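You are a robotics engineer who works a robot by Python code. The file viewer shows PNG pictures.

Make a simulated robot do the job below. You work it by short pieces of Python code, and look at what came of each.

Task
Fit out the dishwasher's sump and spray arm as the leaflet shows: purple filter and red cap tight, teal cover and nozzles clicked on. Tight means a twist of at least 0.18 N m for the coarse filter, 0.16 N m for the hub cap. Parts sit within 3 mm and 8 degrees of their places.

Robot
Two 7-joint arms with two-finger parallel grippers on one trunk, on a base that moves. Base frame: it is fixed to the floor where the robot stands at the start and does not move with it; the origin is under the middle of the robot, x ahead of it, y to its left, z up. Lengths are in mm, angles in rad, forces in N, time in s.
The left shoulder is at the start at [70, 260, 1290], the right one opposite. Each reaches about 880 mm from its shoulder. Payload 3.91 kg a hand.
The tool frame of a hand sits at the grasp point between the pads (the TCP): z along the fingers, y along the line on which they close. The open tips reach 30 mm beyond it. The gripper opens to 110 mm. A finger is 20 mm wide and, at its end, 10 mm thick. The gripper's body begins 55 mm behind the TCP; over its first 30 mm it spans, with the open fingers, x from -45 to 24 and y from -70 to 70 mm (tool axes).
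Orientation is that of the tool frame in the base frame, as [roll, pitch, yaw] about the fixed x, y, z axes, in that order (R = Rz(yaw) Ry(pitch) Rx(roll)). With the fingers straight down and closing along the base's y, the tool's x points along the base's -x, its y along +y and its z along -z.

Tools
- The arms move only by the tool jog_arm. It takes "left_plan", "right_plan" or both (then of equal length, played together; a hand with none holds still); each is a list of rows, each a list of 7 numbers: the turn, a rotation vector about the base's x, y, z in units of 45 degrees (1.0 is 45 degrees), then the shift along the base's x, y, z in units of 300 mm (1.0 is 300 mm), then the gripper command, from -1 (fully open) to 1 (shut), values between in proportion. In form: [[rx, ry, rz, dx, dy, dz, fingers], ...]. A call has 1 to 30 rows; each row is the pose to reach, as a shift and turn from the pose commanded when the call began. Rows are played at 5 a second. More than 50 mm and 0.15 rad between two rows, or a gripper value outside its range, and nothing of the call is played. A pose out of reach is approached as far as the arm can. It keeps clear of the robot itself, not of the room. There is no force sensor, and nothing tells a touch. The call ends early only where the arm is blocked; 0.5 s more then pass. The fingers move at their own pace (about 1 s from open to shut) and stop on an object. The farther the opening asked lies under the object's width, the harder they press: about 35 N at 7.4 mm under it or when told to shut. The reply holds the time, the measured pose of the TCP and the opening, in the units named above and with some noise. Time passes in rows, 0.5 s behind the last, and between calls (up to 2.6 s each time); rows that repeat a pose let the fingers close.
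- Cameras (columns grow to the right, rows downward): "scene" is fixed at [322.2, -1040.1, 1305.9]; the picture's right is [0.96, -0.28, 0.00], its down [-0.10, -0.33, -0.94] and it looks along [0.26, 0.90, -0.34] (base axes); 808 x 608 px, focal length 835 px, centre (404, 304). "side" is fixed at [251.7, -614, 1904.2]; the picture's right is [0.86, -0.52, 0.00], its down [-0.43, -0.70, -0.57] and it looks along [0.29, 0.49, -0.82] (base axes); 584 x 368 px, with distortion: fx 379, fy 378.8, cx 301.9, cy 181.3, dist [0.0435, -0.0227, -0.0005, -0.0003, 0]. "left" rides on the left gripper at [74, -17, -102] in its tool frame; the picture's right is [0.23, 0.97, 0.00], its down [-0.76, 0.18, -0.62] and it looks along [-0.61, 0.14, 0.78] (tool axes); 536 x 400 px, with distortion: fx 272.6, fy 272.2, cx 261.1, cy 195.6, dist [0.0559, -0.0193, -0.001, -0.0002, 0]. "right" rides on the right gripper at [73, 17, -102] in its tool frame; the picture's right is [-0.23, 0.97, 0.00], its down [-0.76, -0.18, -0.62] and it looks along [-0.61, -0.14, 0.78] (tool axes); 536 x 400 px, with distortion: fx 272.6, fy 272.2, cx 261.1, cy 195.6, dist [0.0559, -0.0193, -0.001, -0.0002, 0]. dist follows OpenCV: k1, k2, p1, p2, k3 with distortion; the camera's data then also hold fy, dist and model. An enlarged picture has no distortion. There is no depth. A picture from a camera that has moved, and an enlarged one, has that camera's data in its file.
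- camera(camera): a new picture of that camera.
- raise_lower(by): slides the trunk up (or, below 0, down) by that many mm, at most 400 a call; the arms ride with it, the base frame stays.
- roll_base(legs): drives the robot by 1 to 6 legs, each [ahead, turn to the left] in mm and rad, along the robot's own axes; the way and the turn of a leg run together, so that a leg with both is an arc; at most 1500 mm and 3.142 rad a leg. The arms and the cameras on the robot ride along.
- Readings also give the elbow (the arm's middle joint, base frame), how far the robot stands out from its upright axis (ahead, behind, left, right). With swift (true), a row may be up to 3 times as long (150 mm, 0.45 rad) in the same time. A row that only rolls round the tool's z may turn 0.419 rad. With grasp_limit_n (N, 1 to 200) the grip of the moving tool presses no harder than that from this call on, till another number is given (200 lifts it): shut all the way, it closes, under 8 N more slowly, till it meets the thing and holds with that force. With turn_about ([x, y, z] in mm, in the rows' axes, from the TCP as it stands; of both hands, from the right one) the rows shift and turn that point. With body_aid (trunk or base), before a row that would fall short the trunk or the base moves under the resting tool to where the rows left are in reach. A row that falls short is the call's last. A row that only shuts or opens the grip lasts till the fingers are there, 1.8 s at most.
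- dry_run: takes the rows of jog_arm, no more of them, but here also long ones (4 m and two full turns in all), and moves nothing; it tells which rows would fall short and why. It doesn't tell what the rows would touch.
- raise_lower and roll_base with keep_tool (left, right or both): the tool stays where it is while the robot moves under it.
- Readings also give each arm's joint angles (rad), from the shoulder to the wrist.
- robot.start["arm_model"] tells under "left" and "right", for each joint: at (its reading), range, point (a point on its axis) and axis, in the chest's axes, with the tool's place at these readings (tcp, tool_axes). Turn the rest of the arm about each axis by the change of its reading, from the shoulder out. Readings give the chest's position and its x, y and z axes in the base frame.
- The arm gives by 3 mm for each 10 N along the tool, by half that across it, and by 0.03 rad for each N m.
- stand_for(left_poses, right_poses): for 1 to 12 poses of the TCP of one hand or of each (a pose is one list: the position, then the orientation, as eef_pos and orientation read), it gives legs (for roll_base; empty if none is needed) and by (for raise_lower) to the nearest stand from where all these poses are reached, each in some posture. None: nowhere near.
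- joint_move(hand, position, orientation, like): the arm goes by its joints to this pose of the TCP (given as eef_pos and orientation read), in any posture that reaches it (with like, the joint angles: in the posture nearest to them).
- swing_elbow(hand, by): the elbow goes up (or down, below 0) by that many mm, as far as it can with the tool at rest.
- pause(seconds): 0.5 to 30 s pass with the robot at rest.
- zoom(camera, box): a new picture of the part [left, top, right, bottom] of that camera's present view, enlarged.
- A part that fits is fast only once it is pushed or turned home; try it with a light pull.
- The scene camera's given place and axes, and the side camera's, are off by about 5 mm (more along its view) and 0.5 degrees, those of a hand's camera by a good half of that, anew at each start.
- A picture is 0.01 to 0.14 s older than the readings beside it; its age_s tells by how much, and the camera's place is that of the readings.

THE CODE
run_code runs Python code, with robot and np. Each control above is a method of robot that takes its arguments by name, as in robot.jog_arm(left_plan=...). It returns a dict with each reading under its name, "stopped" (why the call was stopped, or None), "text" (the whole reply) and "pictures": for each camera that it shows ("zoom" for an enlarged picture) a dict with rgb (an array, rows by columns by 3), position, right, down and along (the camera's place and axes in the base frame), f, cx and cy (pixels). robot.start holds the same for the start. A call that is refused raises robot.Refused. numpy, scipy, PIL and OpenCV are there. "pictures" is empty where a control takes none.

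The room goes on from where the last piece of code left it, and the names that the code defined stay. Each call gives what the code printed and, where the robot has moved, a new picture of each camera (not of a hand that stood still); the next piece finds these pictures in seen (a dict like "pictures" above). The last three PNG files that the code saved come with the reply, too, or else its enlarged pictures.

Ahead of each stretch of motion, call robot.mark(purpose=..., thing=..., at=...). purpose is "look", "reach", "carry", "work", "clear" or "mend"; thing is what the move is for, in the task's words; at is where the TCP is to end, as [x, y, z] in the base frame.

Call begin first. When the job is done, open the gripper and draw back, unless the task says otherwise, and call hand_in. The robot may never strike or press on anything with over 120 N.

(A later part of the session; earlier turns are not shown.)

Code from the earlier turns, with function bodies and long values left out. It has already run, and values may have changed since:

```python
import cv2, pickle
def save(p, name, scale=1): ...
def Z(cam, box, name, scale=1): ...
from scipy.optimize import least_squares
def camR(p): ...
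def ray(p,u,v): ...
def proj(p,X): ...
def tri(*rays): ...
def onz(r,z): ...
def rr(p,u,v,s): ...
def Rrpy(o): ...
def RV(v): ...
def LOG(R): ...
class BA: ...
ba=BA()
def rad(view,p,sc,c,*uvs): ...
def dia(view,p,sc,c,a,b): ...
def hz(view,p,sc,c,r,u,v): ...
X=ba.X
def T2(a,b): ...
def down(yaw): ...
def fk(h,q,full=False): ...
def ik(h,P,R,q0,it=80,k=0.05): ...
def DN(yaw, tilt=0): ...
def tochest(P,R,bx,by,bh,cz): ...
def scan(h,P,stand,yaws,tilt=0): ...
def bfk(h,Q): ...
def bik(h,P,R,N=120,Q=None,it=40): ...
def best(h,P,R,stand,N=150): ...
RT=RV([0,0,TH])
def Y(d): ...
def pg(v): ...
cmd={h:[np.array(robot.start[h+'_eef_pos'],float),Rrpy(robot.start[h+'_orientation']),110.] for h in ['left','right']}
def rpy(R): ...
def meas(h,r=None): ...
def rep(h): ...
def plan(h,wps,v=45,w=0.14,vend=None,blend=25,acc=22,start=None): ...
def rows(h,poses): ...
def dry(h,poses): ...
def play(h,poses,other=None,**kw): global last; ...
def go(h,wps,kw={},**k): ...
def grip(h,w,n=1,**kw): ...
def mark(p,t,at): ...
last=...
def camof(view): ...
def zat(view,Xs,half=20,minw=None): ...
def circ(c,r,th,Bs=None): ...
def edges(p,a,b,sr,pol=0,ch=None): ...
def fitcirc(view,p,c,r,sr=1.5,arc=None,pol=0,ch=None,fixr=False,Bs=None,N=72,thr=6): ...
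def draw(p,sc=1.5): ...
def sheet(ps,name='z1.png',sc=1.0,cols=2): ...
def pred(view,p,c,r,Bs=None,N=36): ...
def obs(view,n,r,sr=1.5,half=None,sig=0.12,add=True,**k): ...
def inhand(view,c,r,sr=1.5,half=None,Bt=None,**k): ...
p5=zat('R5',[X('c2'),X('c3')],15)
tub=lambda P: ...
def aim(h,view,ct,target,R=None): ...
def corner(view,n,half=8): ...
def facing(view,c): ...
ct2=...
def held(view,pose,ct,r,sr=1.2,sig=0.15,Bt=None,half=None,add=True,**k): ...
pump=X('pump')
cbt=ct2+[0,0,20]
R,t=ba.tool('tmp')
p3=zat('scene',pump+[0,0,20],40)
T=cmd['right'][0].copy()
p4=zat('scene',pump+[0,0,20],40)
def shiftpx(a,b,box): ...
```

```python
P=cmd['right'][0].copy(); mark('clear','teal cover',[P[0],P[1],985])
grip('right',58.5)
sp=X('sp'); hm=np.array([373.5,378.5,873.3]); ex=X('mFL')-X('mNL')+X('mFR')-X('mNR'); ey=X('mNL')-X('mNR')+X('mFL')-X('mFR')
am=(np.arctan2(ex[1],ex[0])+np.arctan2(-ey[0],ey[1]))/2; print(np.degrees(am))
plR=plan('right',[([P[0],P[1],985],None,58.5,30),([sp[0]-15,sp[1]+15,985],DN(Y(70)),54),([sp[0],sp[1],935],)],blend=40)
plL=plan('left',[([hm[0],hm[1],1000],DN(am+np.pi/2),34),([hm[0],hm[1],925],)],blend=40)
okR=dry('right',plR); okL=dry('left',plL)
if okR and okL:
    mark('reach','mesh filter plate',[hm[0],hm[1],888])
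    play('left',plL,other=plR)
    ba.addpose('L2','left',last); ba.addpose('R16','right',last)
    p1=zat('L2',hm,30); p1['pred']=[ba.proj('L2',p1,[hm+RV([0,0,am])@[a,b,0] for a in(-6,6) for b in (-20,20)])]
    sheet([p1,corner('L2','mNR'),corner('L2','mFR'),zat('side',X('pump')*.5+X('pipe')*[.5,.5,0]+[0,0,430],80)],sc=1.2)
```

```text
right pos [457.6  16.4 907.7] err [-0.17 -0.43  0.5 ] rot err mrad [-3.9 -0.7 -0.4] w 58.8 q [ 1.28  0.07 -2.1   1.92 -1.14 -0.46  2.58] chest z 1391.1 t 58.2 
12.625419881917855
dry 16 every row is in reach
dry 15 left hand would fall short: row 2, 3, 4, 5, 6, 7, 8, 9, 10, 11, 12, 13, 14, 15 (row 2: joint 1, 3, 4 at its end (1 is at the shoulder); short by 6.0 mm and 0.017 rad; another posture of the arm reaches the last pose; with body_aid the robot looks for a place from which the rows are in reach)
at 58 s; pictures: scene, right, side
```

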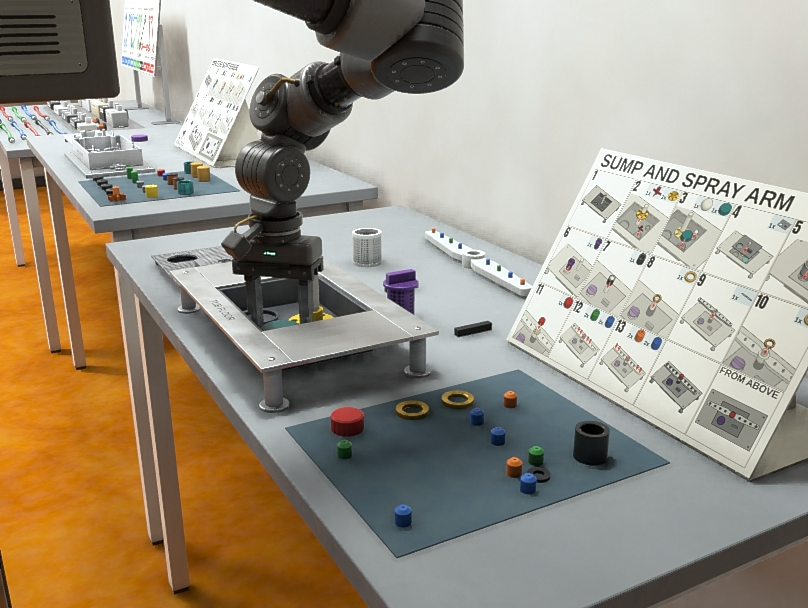

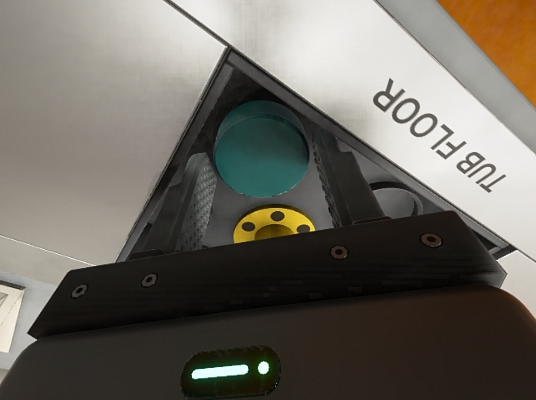

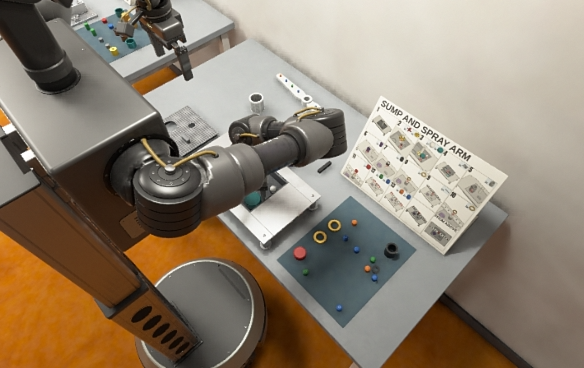

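```python
def TB(u,v,z): return RT@np.array([u,v,z],float)
print(RT.T@cmd['left'][0])
for via in [TB(480,140,1180),TB(500,170,1150),TB(470,110,1150),TB(520,200,1180)]:
    plL=plan('left',[(via,DN(Y(40))),([hm[0],hm[1],990],DN(am+np.pi/2),34),([hm[0],hm[1],925],)],blend=70)
    if dry('left',plL): break
else: plL=None
if plL:
    mark('reach','mesh filter plate',[hm[0],hm[1],888])
    plL=[cmd['left']]*4+plL
    play('left',plL,other=plR)
    ba.addpose('L2','left',last); ba.addpose('R16','right',last)
    p1=zat('L2',hm,30); p1['pred']=[ba.proj('L2',p1,[hm+RV([0,0,am])@[a,b,0] for a in(-6,6) for b in (-20,20)])]
    pc=[corner('L2','mNR'),corner('L2','mFR')]
    sheet([p1]+pc+[zat('side',X('pump')*.5+X('pipe')*[.5,.5,0]+[0,0,430],80)],sc=1.2)
```

```text
[ 419.84  100.21 1335.1 ]
dry 15 every row is in reach
left pos [372.1 378.6 923. ] err [-1.4  0.1 -2. ] rot err mrad [ 3.2 -5.   2.4] w 33.7 q [ 1.32  0.8  -2.17  2.17 -0.98 -0.57 -1.89] chest z 1390.9 t 63.2 
right pos [ 731.9 -344.6  934.4] err [-0.6  -0.02 -0.6 ] rot err mrad [2.3 2.3 0.2] w 54.8 q [ 1.45  0.85 -2.15  1.32 -0.91  0.08  0.86] chest z 1390.9 t 63.2
at 63 s; pictures: scene, right, left, side, z1.png
```

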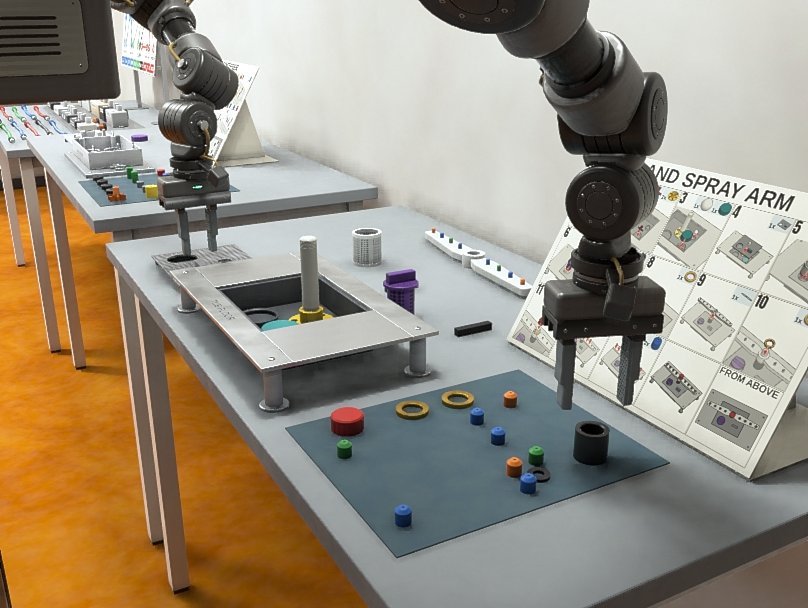

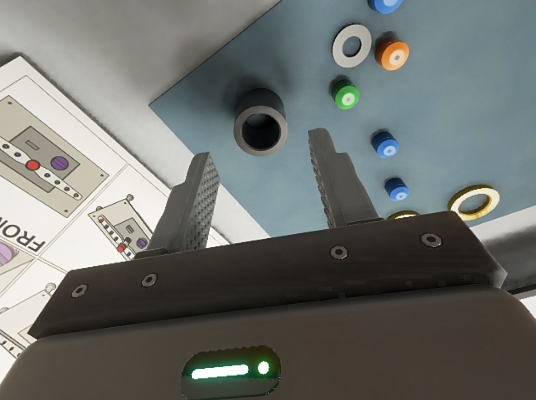

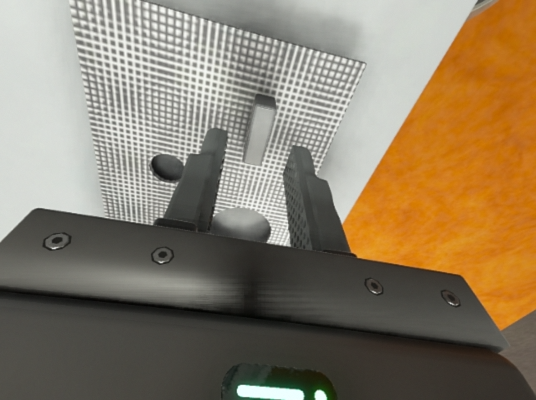

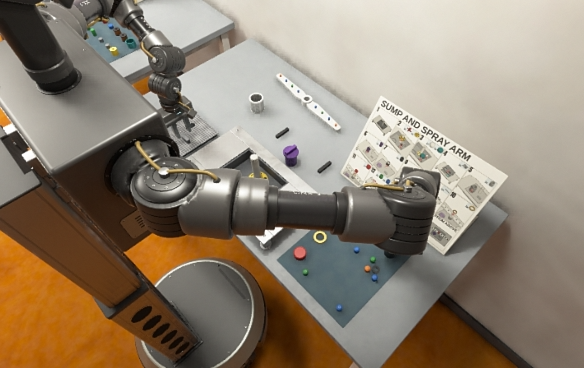

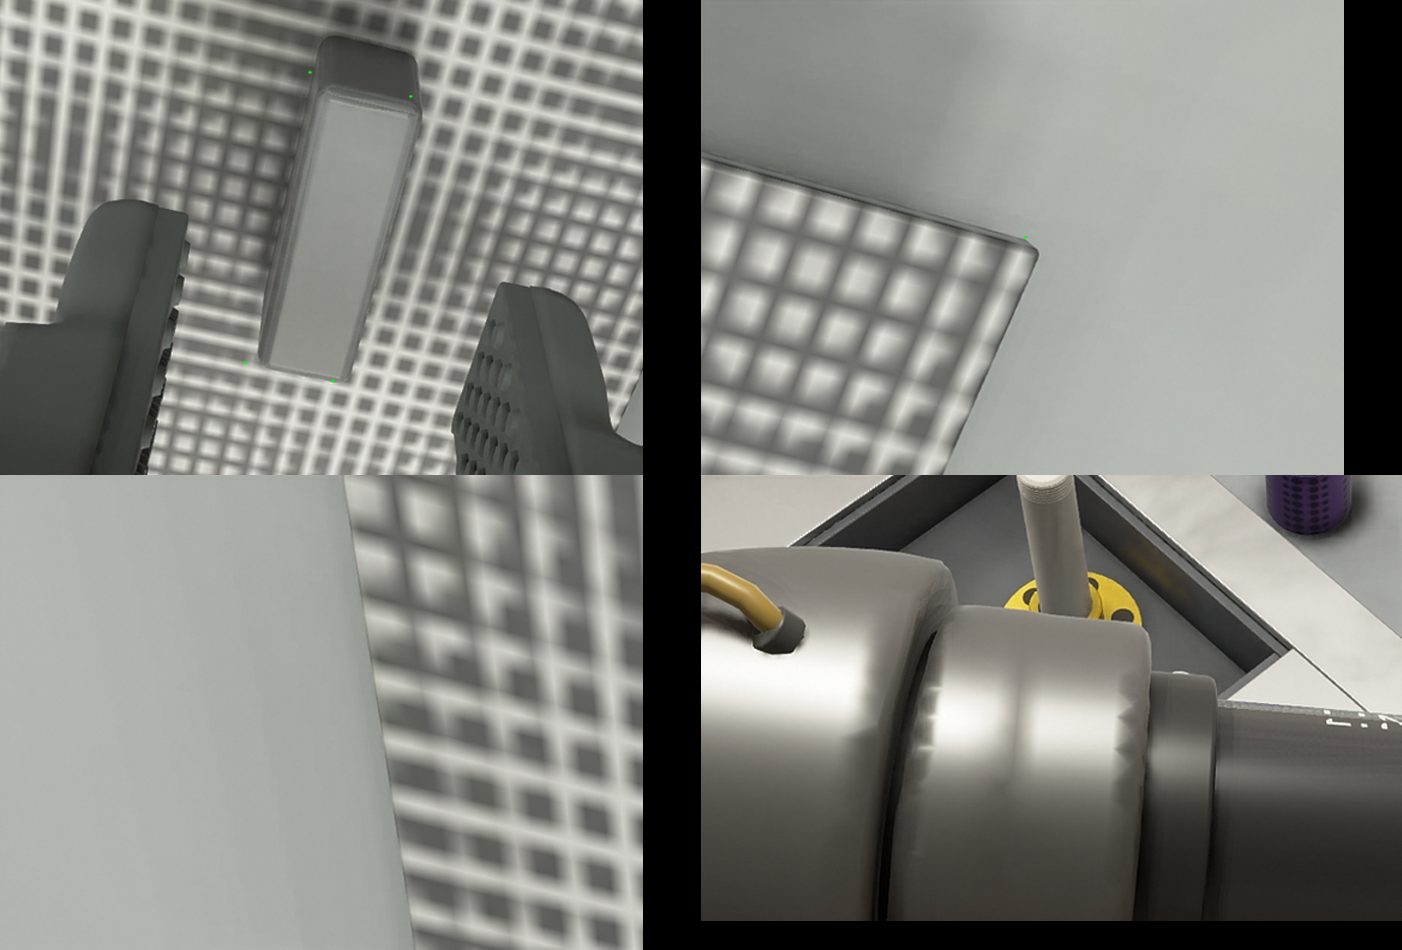

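```python
def fitline(view,a,b,sr=2.5,pol=0,p=None,N=40,nz=None,thr=6):
    """edge near the 3D segment a-b; returns offsets to its left at both ends"""
    a=np.array(a,float);b=np.array(b,float); p=p or zat(view,[a,b],6); nz=np.array([0,0,1.]) if nz is None else nz
    L=np.linalg.norm(b-a); e=(b-a)/L; n=np.cross(nz,e); s=np.linspace(0,L,N); o0=np.zeros(2); R,t=ba.cam(view); pxmm=p['f']/(((a+b)/2-t)@R)[2]
    for srr in [sr,max(0.6,2.5/pxmm)]:
        Pw=a+s[:,None]*e+(o0[0]+(o0[1]-o0[0])*s/L)[:,None]*n; A_=ba.proj(view,p,Pw); tn=ba.proj(view,p,Pw+e*.1)-A_; nn=np.c_[tn[:,1],-tn[:,0]]; nn*=np.sign((nn*(ba.proj(view,p,Pw+n*.1)-A_)).sum(1))[:,None]
        E_,st=edges(p,A_,A_+nn,srr*pxmm,pol); ok=st>thr
        if ok.sum()<5: return None,p
        W=np.array([(lambda o,d:o+d*((a-o)@nz)/(d@nz))(*ba.ray(view,p,u,v,1)) for u,v in E_[ok]])-a
        f=lambda x:W@n-(x[0]+(x[1]-x[0])*(W@e)/L); o0=least_squares(f,[np.median(W@n)]*2,loss='cauchy',f_scale=0.2).x
    p.setdefault('marks',[]).append(E_[ok][abs(f(o0))<0.3])
    print(view,'line off',o0,'angle',round(np.degrees((o0[1]-o0[0])/L),2),'inl',round(np.sum(abs(f(o0))<0.25)/N,2)); return o0,p
ba.add('L2',pc[0],1.2,dict(mNR=(1040-701,249)),sig=2)
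ph=obs('L2','mhole',13,2,half=20,pol=1,add=False)
Rm=RV([0,0,am]); mc=np.mean([X(n) for n in ['mNL','mNR','mFL','mFR']],0); M=lambda u,v,z=0:mc+Rm@[u,v,z]
print('hole',Rm.T@(X('mhole')-mc),[Rm.T@(X(n)-mc) for n in ['mNL','mNR','mFL','mFR']])
o1,q1=fitline('L2',M(-75,-99.5),M(40,-99.5)); o2,q2=fitline('L2',M(79,-60),M(79,40)); o3,q3=fitline('L2',M(-79,-95),M(-79,-30))
hc=[onz(ba.ray('L2',p1,u,v,1.2),873.3) for u,v in [(318,88),(420,104),(262,363),(347,380)]]; print([Rm.T@(h-mc) for h in hc])
ps=zat('scene',[hm+[0,0,25]],40); R,t=ba.tool('L2'); w=last['left_gripper_width']/2; ps['pred']=[ba.proj('scene',ps,[R@[10,s*w,30]+t for s in(-1,1)]+[hm+Rm@[a,-20,0] for a in (-6,6)])]
sheet([ph,q1,q2,q3],sc=1); sheet([ps],'z2.png',1.3)
```

```text
L2 mhole d [-0.09  0.33  0.  ] r 12.95 inl 0.75
hole [29.69  0.55  0.01] [array([-79.38,  99.92,   0.01]), array([-78.46, -99.88,   0.01]), array([79.33, 99.58, -0.01]), array([ 78.51, -99.62,  -0.01])]
L2 line off [0.63 0.68] angle 0.03 inl 1.0
L2 line off [-0.27 -0.07] angle 0.11 inl 0.7
L2 line off [1.27 0.88] angle -0.34 inl 0.78
[array([-21.61, -69.19,  20.66]), array([-33.6 , -70.15,  20.66]), array([-22.45, -31.26,  20.66]), array([-34.09, -31.36,  20.66])]
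at 63 s; pictures: z1.png, z2.png
```

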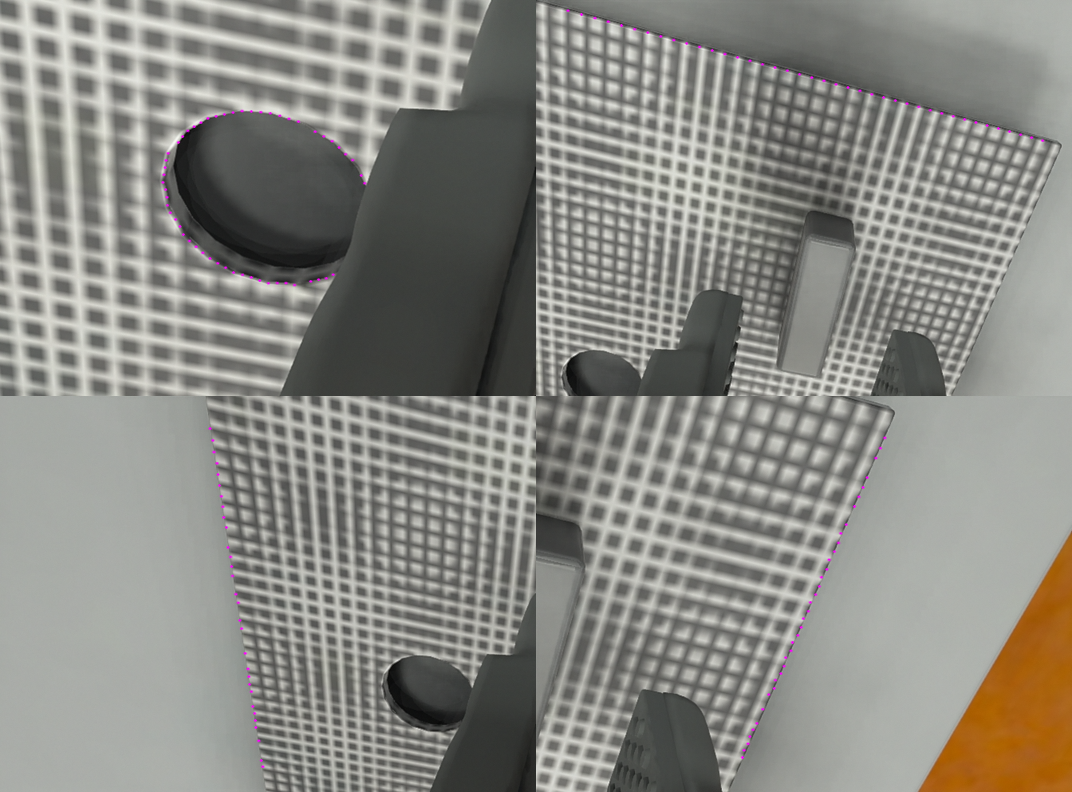

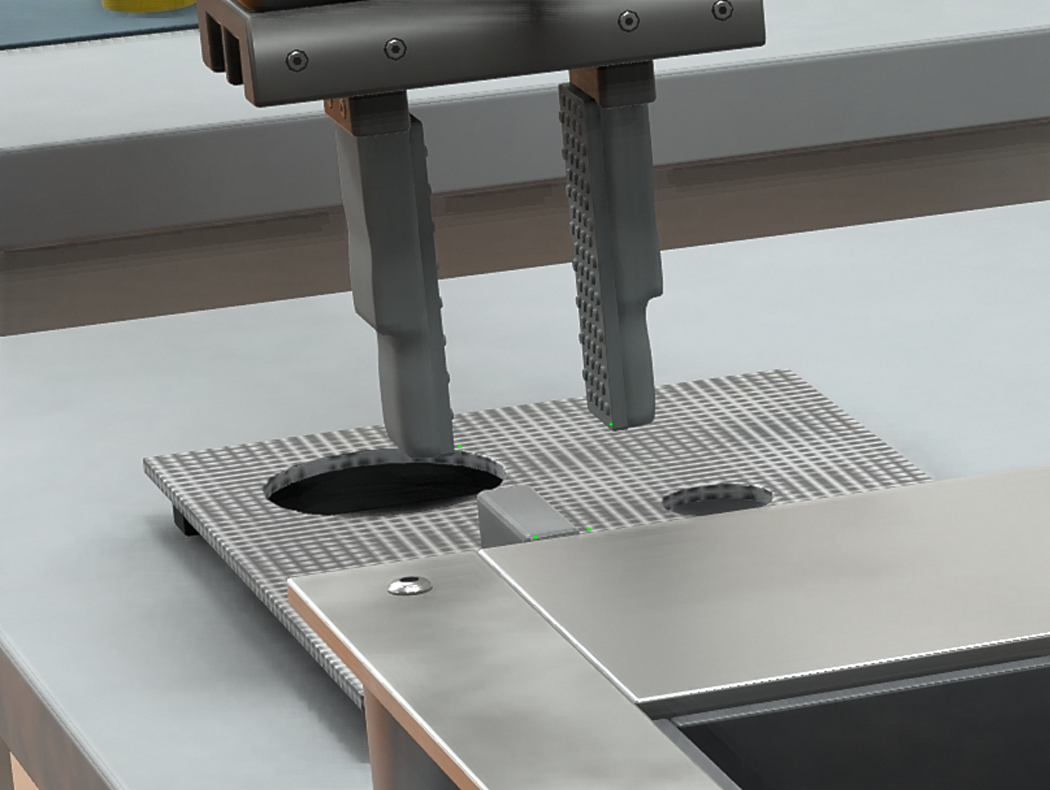

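```python
ba.tobs=[(v,po,(np.array([np.sign(Xt[0])*9.7,np.sign(Xt[1])*55.7,30]) if abs(Xt[1])==55 else Xt),xy,sg) for v,po,Xt,xy,sg in ba.tobs]
obs('L2','mhole',12.95,2,half=20,pol=1)
ba.addtool('scene','L2',ps,1.3,(9.7,w+0.7,30),(454,455)); ba.addtool('scene','L2',ps,1.3,(9.7,-w-0.7,30),(614,430))
for Xt,uv in [((9.7,-w-.7,30),(188,211)),((9.7,w+.7,30),(501,281)),((-9.7,w+.7,30),(452,425))]: ba.addtool('L2','L2',p1,1.2,Xt,uv,0.3)
obs('scene','mhole',12.95,1.5,pol=1,fixr=True)
ba.solve(); ba.show('left','right','L2','mesh','mhole','pipe','tub')
hc=np.mean([onz(ba.ray('L2',p1,u,v,1.2),ba.val['z:mesh'][0]+20) for u,v in [(318,88),(420,104),(262,363),(347,380)]],0); print(hc)
Rg=RV([0,0,-0.0024])@DN(am+np.pi/2)
T=aim('left','L2',[0,0,13],hc+Rm@[0,3,0],Rg)
go('left',[(T,Rg,26)],v=14); grip('left',0)
ba.addpose('L3','left',last); R,t=ba.tool('L3'); Bm=R.T@Rm; ce=R.T@(X('mhole')-t); print(ce)
ch,ph=inhand('L3',ce,12.95,sr=2,pol=1,half=22,fixr=True); sheet([ph],sc=0.8)
```

```text
L2 mhole d [-0.08  0.34  0.  ] r 12.95 inl 0.75
scene mhole d [-0.17  0.4   0.  ] r 12.95 inl 0.4
rms 0.5 worst [(('pose', 'R14'), np.float64(3.0)), (('R0', 'teal'), np.float64(2.7)), (('side', 'teal'), np.float64(-1.9)), (('side', 'mNR'), np.float64(1.8)), (('side', 'sp'), np.float64(1.8)), (('cam', 'right'), np.float64(-1.7))]
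c:left [ 2.01  0.43 -1.61  2.65  0.72 -5.52] +- [0.28 0.27 0.38 1.39 1.44 1.23]
c:right [ 0.23  0.9  -6.9  -4.61 -1.44 -2.42] +- [0.22 0.25 0.31 1.14 0.95 0.86]
x:mhole [417.   440.02 853.95] +- [0.39 0.66 0.53]
x:pipe [510.83  87.33 984.91] +- [0.27 0.31 0.4 ]
z:tub [900.36] +- [0.31]
z:mesh [853.94] +- [0.53]
p:L2 [-0.06 -0.07 -0.54  0.2  -0.31  0.31] +- [0.34 0.44 0.35 1.48 1.47 1.43]
[372.14 377.73 873.94]
left pos [372.5 381.6 888.3] err [-0.37  1.01 -1.17] rot err mrad [ 2.7 -3.1  4.8] w 25.6 q [ 1.24  0.79 -2.16  2.07 -0.9  -0.58 -1.99] chest z 1390.9 t 64.4 
left pos [372.7 381.6 888.2] err [-0.17  1.01 -1.27] rot err mrad [ 2.7 -3.1  4.8] w 11.9 q [ 1.24  0.79 -2.16  2.07 -0.9  -0.58 -1.99] chest z 1390.9 t 64.9 
[-47.12 -55.99  34.55]
in hand [-48.78 -57.68  34.55] r 12.95 inl 0.76
at 65 s; pictures: scene, left, side, z1.png
```

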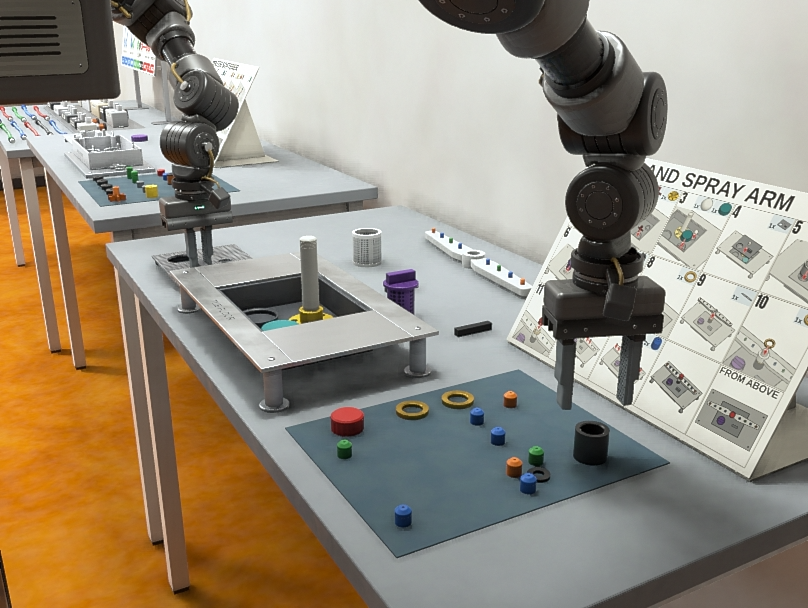

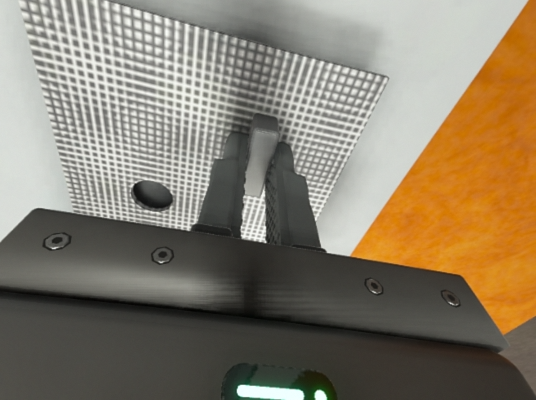

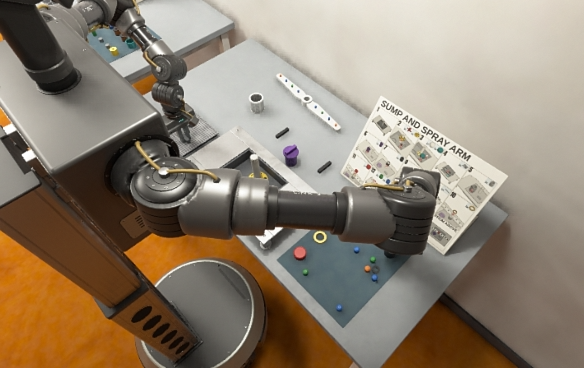

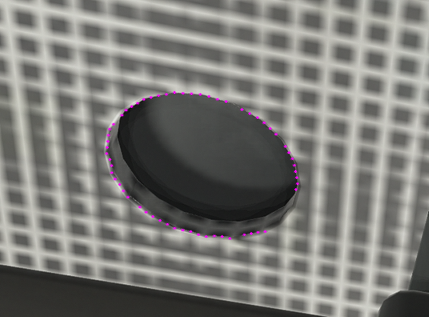

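```python
pipe=X('pipe'); Em=ba.tool('L3')[0]@cmd['left'][1].T
Rpl=Em.T@RT@Bm.T; Tm=np.array([pipe[0],pipe[1],999.])-RT@Bm.T@ch; P=cmd['left'][0]
pl=plan('left',[([P[0],P[1],1045],),([Tm[0],Tm[1],1048],Rpl),(Tm,None,None,12)],blend=40,v=38,acc=14)
pl2=plan('left',[(Tm+[0,0,-100],)],start=pl[-1])
if dry('left',pl+pl2):
    mark('carry','mesh filter plate',Tm-[0,0,99]); play('left',pl)
    ba.addpose('L4','left',last); R,t=ba.tool('L4')
    ch2,ph=inhand('L4',ch,12.95,sr=2,pol=1,half=22,fixr=True); pred('L4',ph,pipe,9.4)
    Mt=lambda u,v,z=0:ch+Bm@[u-30,v,z]
    ps=zat('scene',[R@Mt(-80,-100)+t,R@Mt(80,-100)+t,R@Mt(-80,100)+t],10); ps['pred']=[ba.proj('scene',ps,[R@Mt(a,b)+t for a in(-79.5,79.5) for b in (-100,100)])]; pred('scene',ps,R@ch+t,13)
    sheet([ph],sc=1); sheet([ps],'z2.png',1.6)
```

```text
dry 23 every row is in reach
left pos [ 465.5   28.2 1031.9] err [ 0.41  1.16 -1.34] rot err mrad [-1.7 -6.1 -1.4] w 11.9 q [ 1.57 -0.25 -1.95  1.86 -1.21 -0.12 -1.05] chest z 1398.0 t 69.5 
in hand [-48.7  -57.72  34.55] r 12.95 inl 0.75
at 70 s; pictures: scene, left, side, z1.png, z2.png
```

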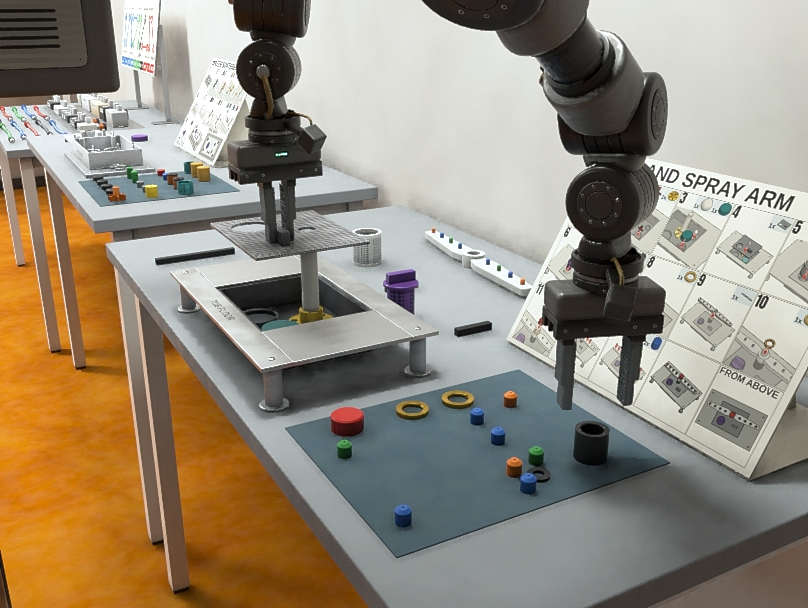

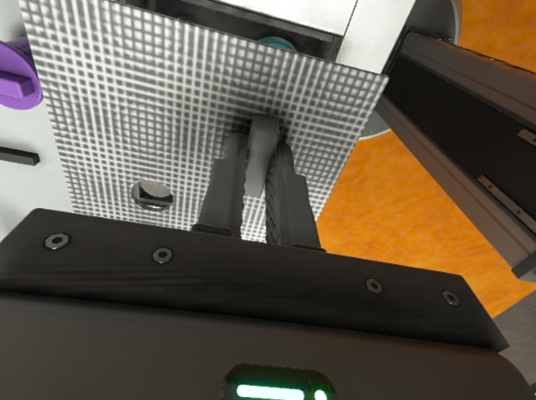

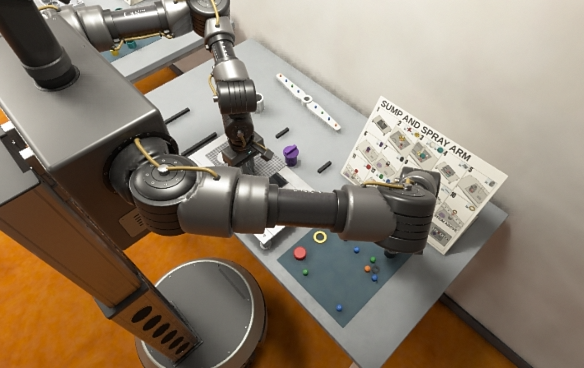

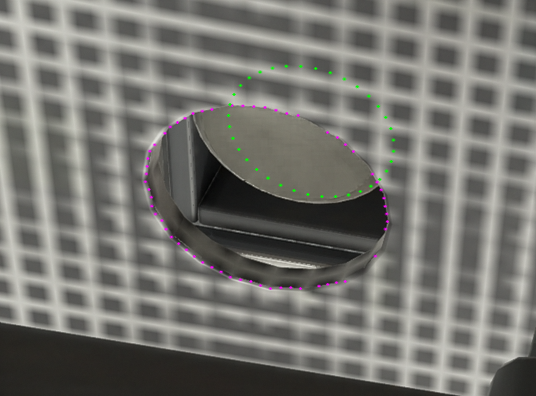

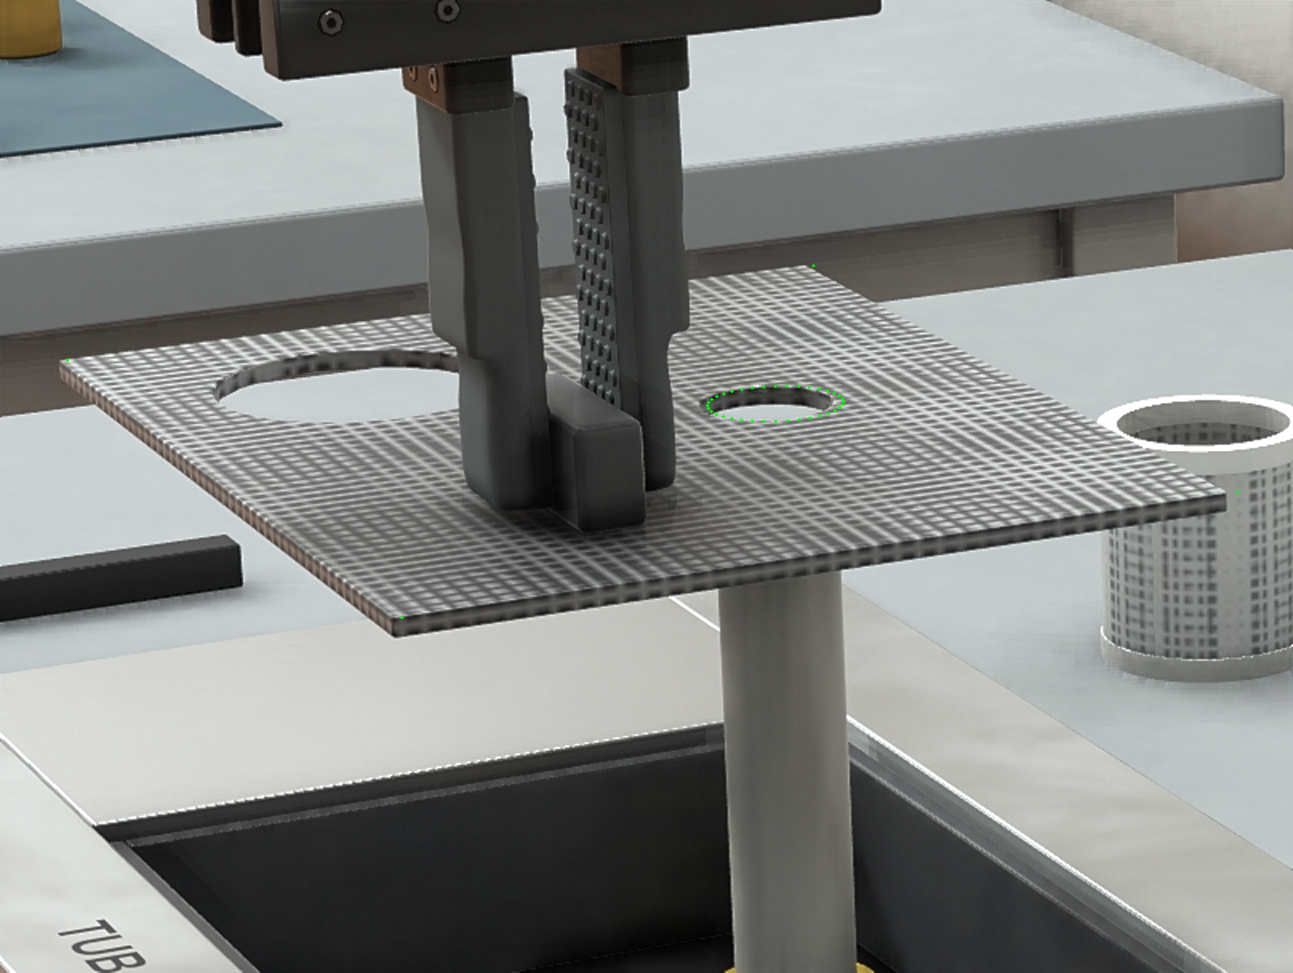

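```python
R,t=ba.tool('L4'); ba.val['x:h4']=R@ch2+t; ba.val['x:nr4']=R@Mt(-79.5,-100)+t
obs('L4','h4',12.95,1.5,pol=1,fixr=True,half=22); q=obs('scene','h4',12.95,2.2,fixr=True,arc=[50,310])
ba.add('scene',ps,1.6,dict(nr4=(393,619)),sig=1.5)
pc=[corner('L4','c2'),corner('L4','nr4'),q]
sheet(pc[:2],sc=1.2); sheet([q],'z2.png',0.8)
```

```text
L4 h4 d [-0.03  0.02  0.  ] r 12.95 inl 0.75
scene h4 d [-1.89  0.06  0.  ] r 12.95 inl 0.48
at 70 s; pictures: z1.png, z2.png
```

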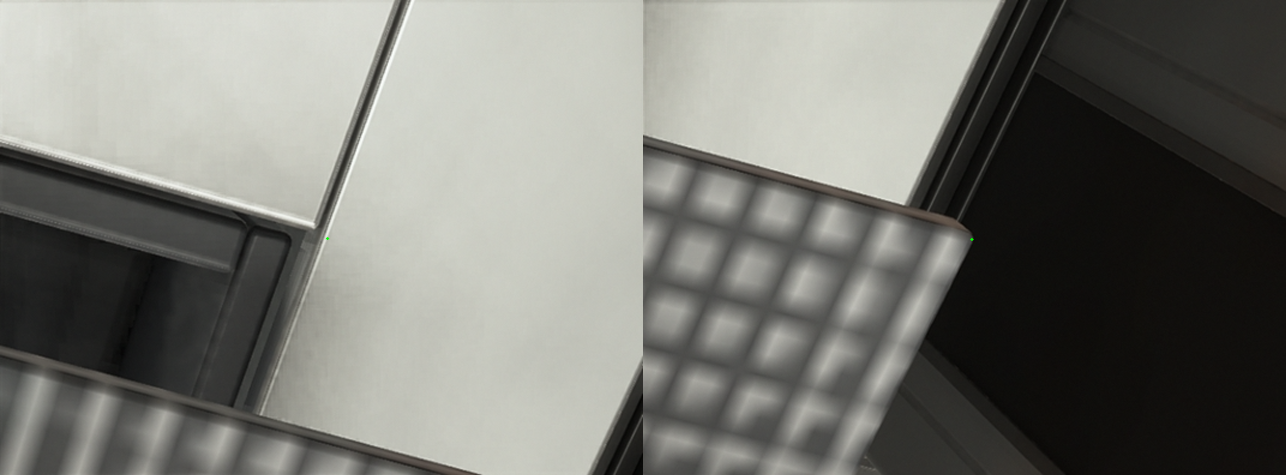

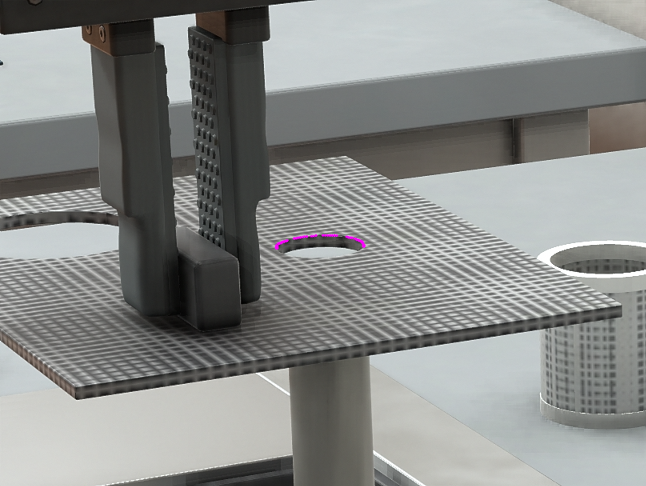

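```python
ba.add('L4',pc[0],1.2,dict(c2=(317,227)),sig=2); ba.add('L4',pc[1],1.2,dict(nr4=(972-643,238)),sig=2)
ba.zg['m4']=['h4','nr4']
ba.solve(); ba.show('left','L4','h4','nr4','pipe')
pipe=X('pipe'); print('hole-pipe (tub axes)',RT.T@(X('h4')-pipe),'corner',RT.T@(X('nr4')-X('h4')))
ba.val['x:ps']=pipe-[0,0,0.8]; obs('L4','ps',11.3,1.5,pol=-1,fixr=True,arc=[135,225],add=False,half=22); del ba.val['x:ps']
R,t=ba.tool('L4'); ch=R.T@(X('h4')-t); print(ch)
Mt=lambda u,v,z=0:ch+Bm@[u-30,v,z]
o1,q1=fitline('L4',R@Mt(-75,-100)+t,R@Mt(30,-100)+t); o2,q2=fitline('L4',R@Mt(79.5,-60)+t,R@Mt(79.5,30)+t)
print('plate axes in tub frame',LOG(RT.T@R@Bm)*1000)
cen=np.mean([X(n) for n in ['c1','c2','c3','c4']],0); TU=lambda u,v,z=0:cen+RT@[u,v,z]
o3,q3=fitline('L4',TU(-75,-101.2),TU(30,-101.2),pol=-1)
for a,b in [((-75,-101.2),(75,-101.2)),((80.3,-95),(80.3,-40)),((-80.3,-95),(-80.3,20))]: fitline('R5',TU(*a),TU(*b),p=p5)
print([tub(X(n)) for n in ['c1','c2','c3','c4','pipe']])
```

```text
rms 0.51 worst [(('pose', 'R14'), np.float64(3.0)), (('R0', 'teal'), np.float64(2.7)), (('pose', 'L4'), np.float64(-2.7)), (('side', 'teal'), np.float64(-1.9)), (('side', 'sp'), np.float64(1.8)), (('side', 'mNR'), np.float64(1.8))]
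c:left [ 2.07  0.38 -1.36  2.39  0.65 -5.61] +- [0.28 0.26 0.36 1.34 1.39 1.14]
x:pipe [510.97  87.33 984.89] +- [0.26 0.31 0.39]
p:L4 [-1.33  0.26 -0.06  0.12  0.58  0.54] +- [0.25 0.33 0.4  1.42 1.38 1.32]
x:h4 [510.17  88.19 997.5 ] +- [0.23 0.67 0.32]
x:nr4 [424.28 -32.41 997.53] +- [0.26 0.34 0.32]
hole-pipe (tub axes) [-0.6   1.01 12.6 ] corner [-109.91  -99.2     0.03]
L4 ps d [0.4  0.89 0.  ] r 11.3 inl 1.0
[-48.67 -57.48  34.5 ]
L4 line off [-0.64 -0.44] angle 0.11 inl 0.78
L4 line off [-0.18  0.49] angle 0.42 inl 0.7
plate axes in tub frame [-4.76 -1.46 -5.75]
L4 line off [ 0.1  -0.41] angle -0.28 inl 0.68
R5 line off [0.06 0.52] angle 0.18 inl 0.98
R5 line off [-0.88 -0.5 ] angle 0.4 inl 1.0
R5 line off [1.3  1.55] angle 0.12 inl 1.0
[array([-80.38, 100.98, 900.36]), array([ -80.01, -101.42,  900.34]), array([  80.18, -101.03,  900.35]), array([ 80.21, 101.47, 900.35]), array([ 29.9 ,   0.12, 984.89])]
at 70 s; pictures: 237_zoom.png, 238_zoom.png, 239_zoom.png
```

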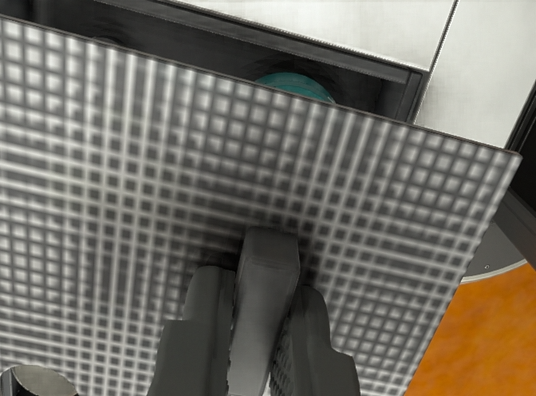

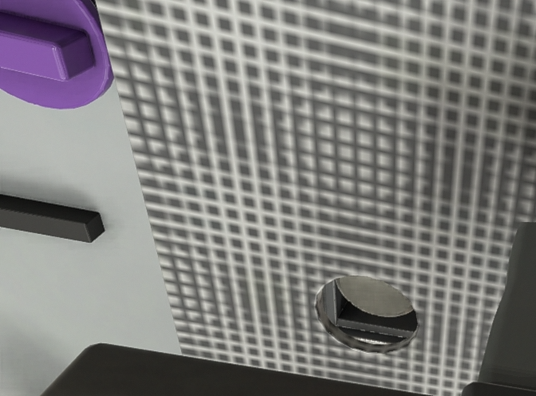

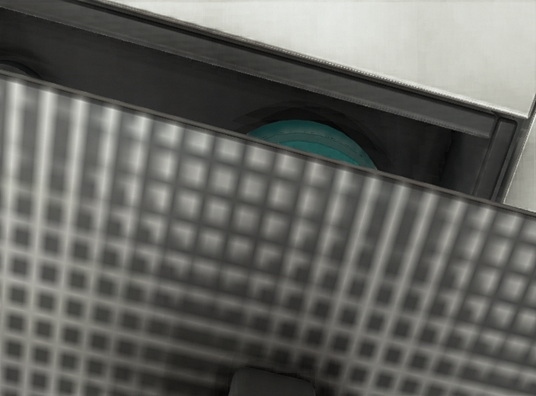

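```python
BA.addpose.__defaults__=(0.7,0.002)
for n,v in ba.poses.items(): ba.poses[n]=v[:3]+(0.7,0.002)
dR=RV(RT@[0.003,0,0.003]); P,Rc,_=cmd['left']; Rn=dR@Rc
T=P+RT@[0.8,-0.5,0]+Rc@ch-Rn@ch
go('left',[(T-[0,0,4],Rn,None,5),(T-[0,0,20],None,None,6),(T-[0,0,997.5-907.5],None,None,18)],blend=1)
ba.addpose('L5','left',last); R,t=ba.tool('L5')
o1,q1=fitline('L5',R@Mt(-75,-100.5)+t,R@Mt(30,-100.5)+t,sr=1)
pa=zat('L5',R@Mt(-76,-96)+t,10); pb=zat('L5',R@Mt(80,-50)+t,10); pcn=zat('L5',R@ch+t,22)
ps=zat('scene',[R@Mt(-80,-100)+t,R@Mt(80,-100)+t,R@Mt(-80,100)+t],10)
sheet([pa,pb,pcn],cols=3); sheet([ps],'z2.png',1.6)
```

```text
left pos [465.6  27.9 941.6] err [-0.58  1.41 -1.5 ] rot err mrad [-2.9 -5.4  3.5] w 11.9 q [ 1.35 -0.25 -2.05  1.66 -1.17 -0.25 -1.22] chest z 1394.9 t 71.6 
L5 line off [-0.2   0.06] angle 0.14 inl 0.92
at 72 s; pictures: scene, left, side, z1.png, z2.png
```

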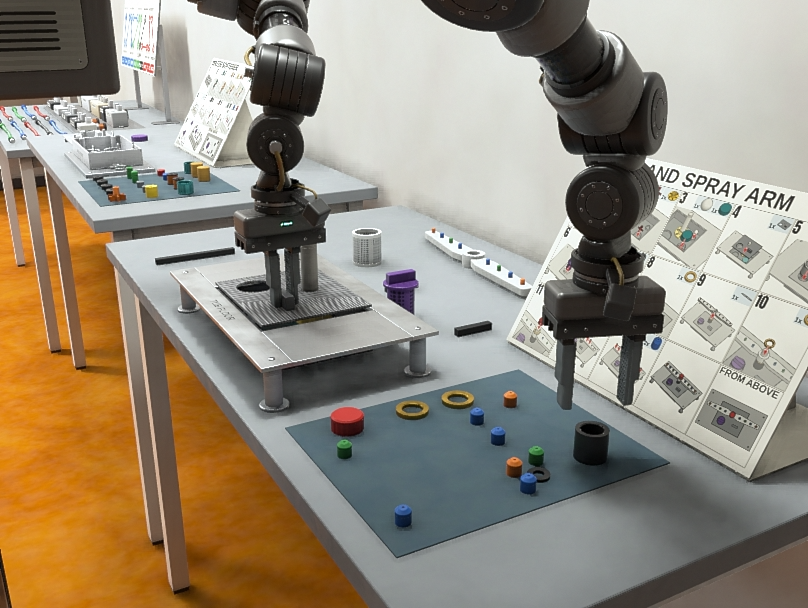

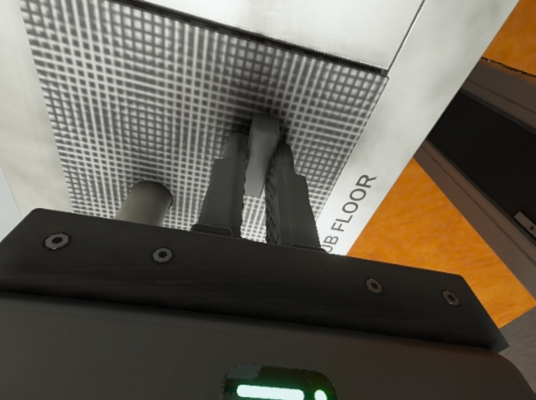

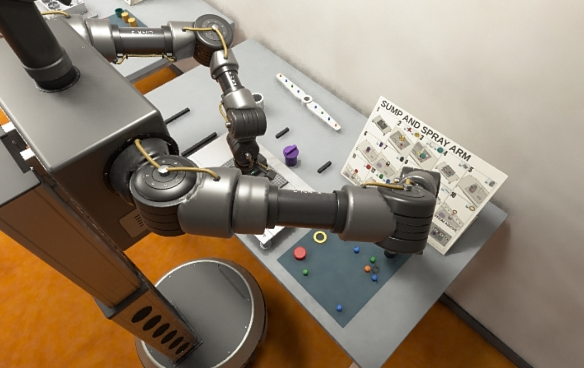

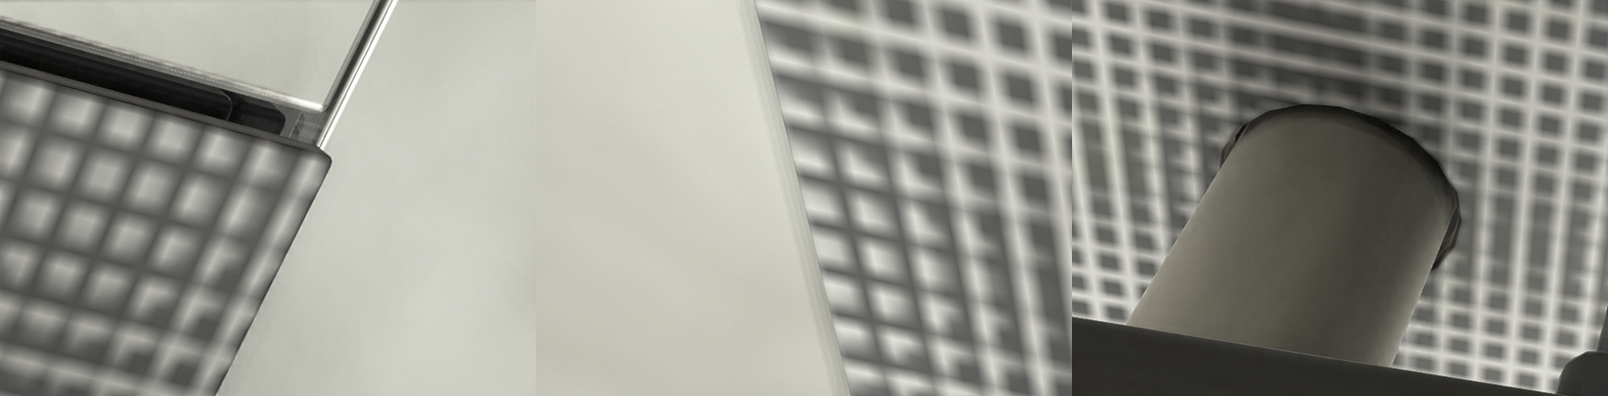

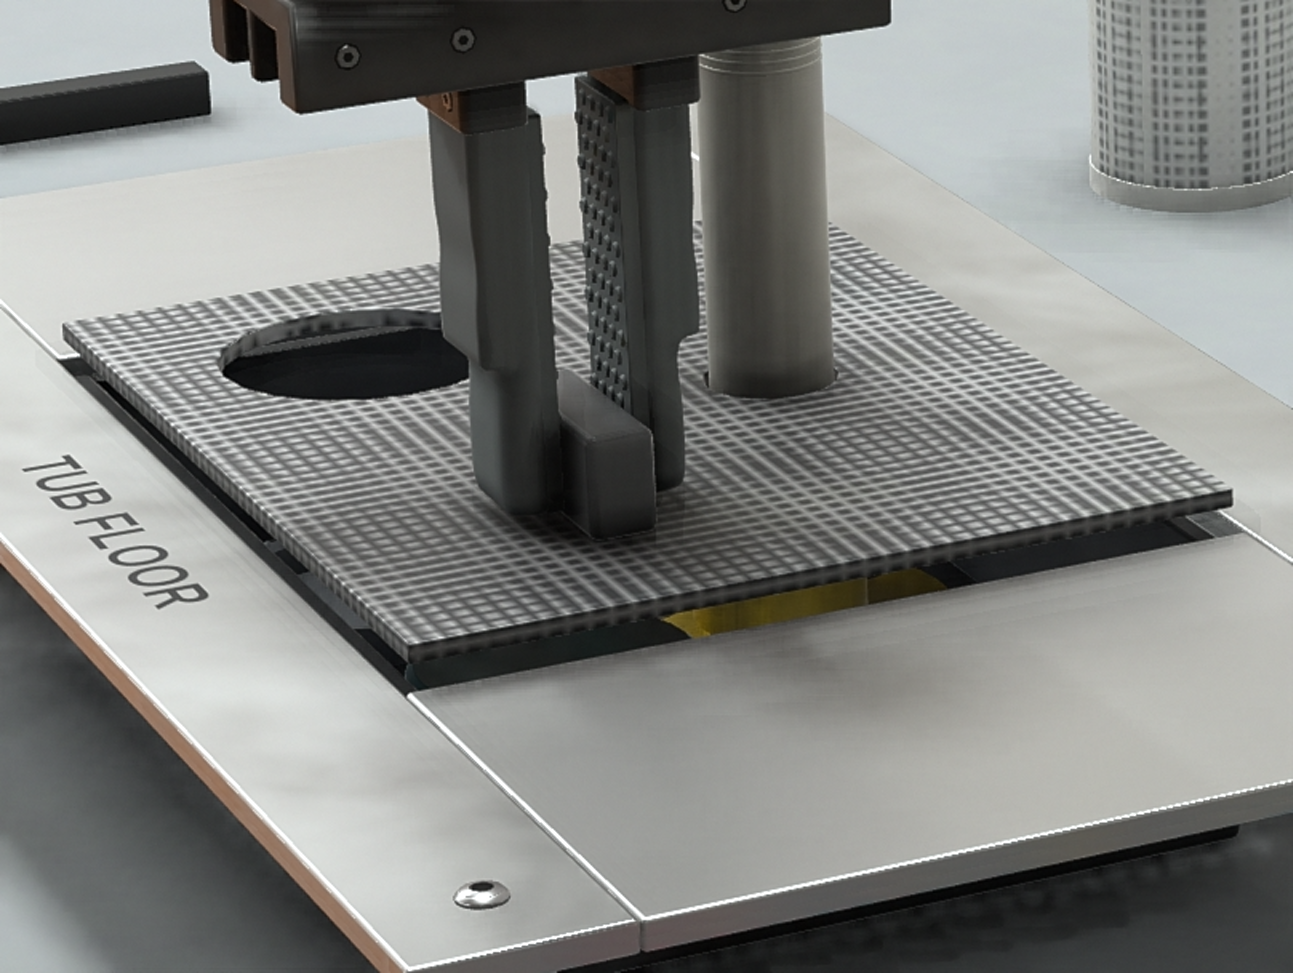

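```python
a=onz(ba.ray('L5',pa,331,157,1),907.3); b=onz(ba.ray('L5',pa,325,109,1),900.35); print('corner gap',RT.T@(a-b))
for uv,n in [((409,648),'c2'),((1232,490),'c3'),((63,325),'c1')]: print(n,rad('scene',ps,1.6,X(n),uv),hz('scene',ps,1.6,X(n),0.01,*uv))
P=cmd['left'][0]; go('left',[(P-[0,0,9.5],None,None,3.5)])
ps=zat('scene',[R@Mt(-80,-100)+t,R@Mt(80,-100)+t,R@Mt(-80,100)+t],10); sheet([ps],'z2.png',1.3)
```

```text
corner gap [0.96 2.16 6.95]
c2 [0.32] 908.8
c3 [-1.71] 908.9
c1 [1.23] 907.1
left pos [464.6  27.4 934.2] err [-1.58  0.91  0.6 ] rot err mrad [-1.9 -5.1  3.5] w 11.9 q [ 1.34 -0.26 -2.06  1.64 -1.16 -0.26 -1.24] chest z 1395.1 t 72.4
at 72 s; pictures: scene, left, side, z2.png
```

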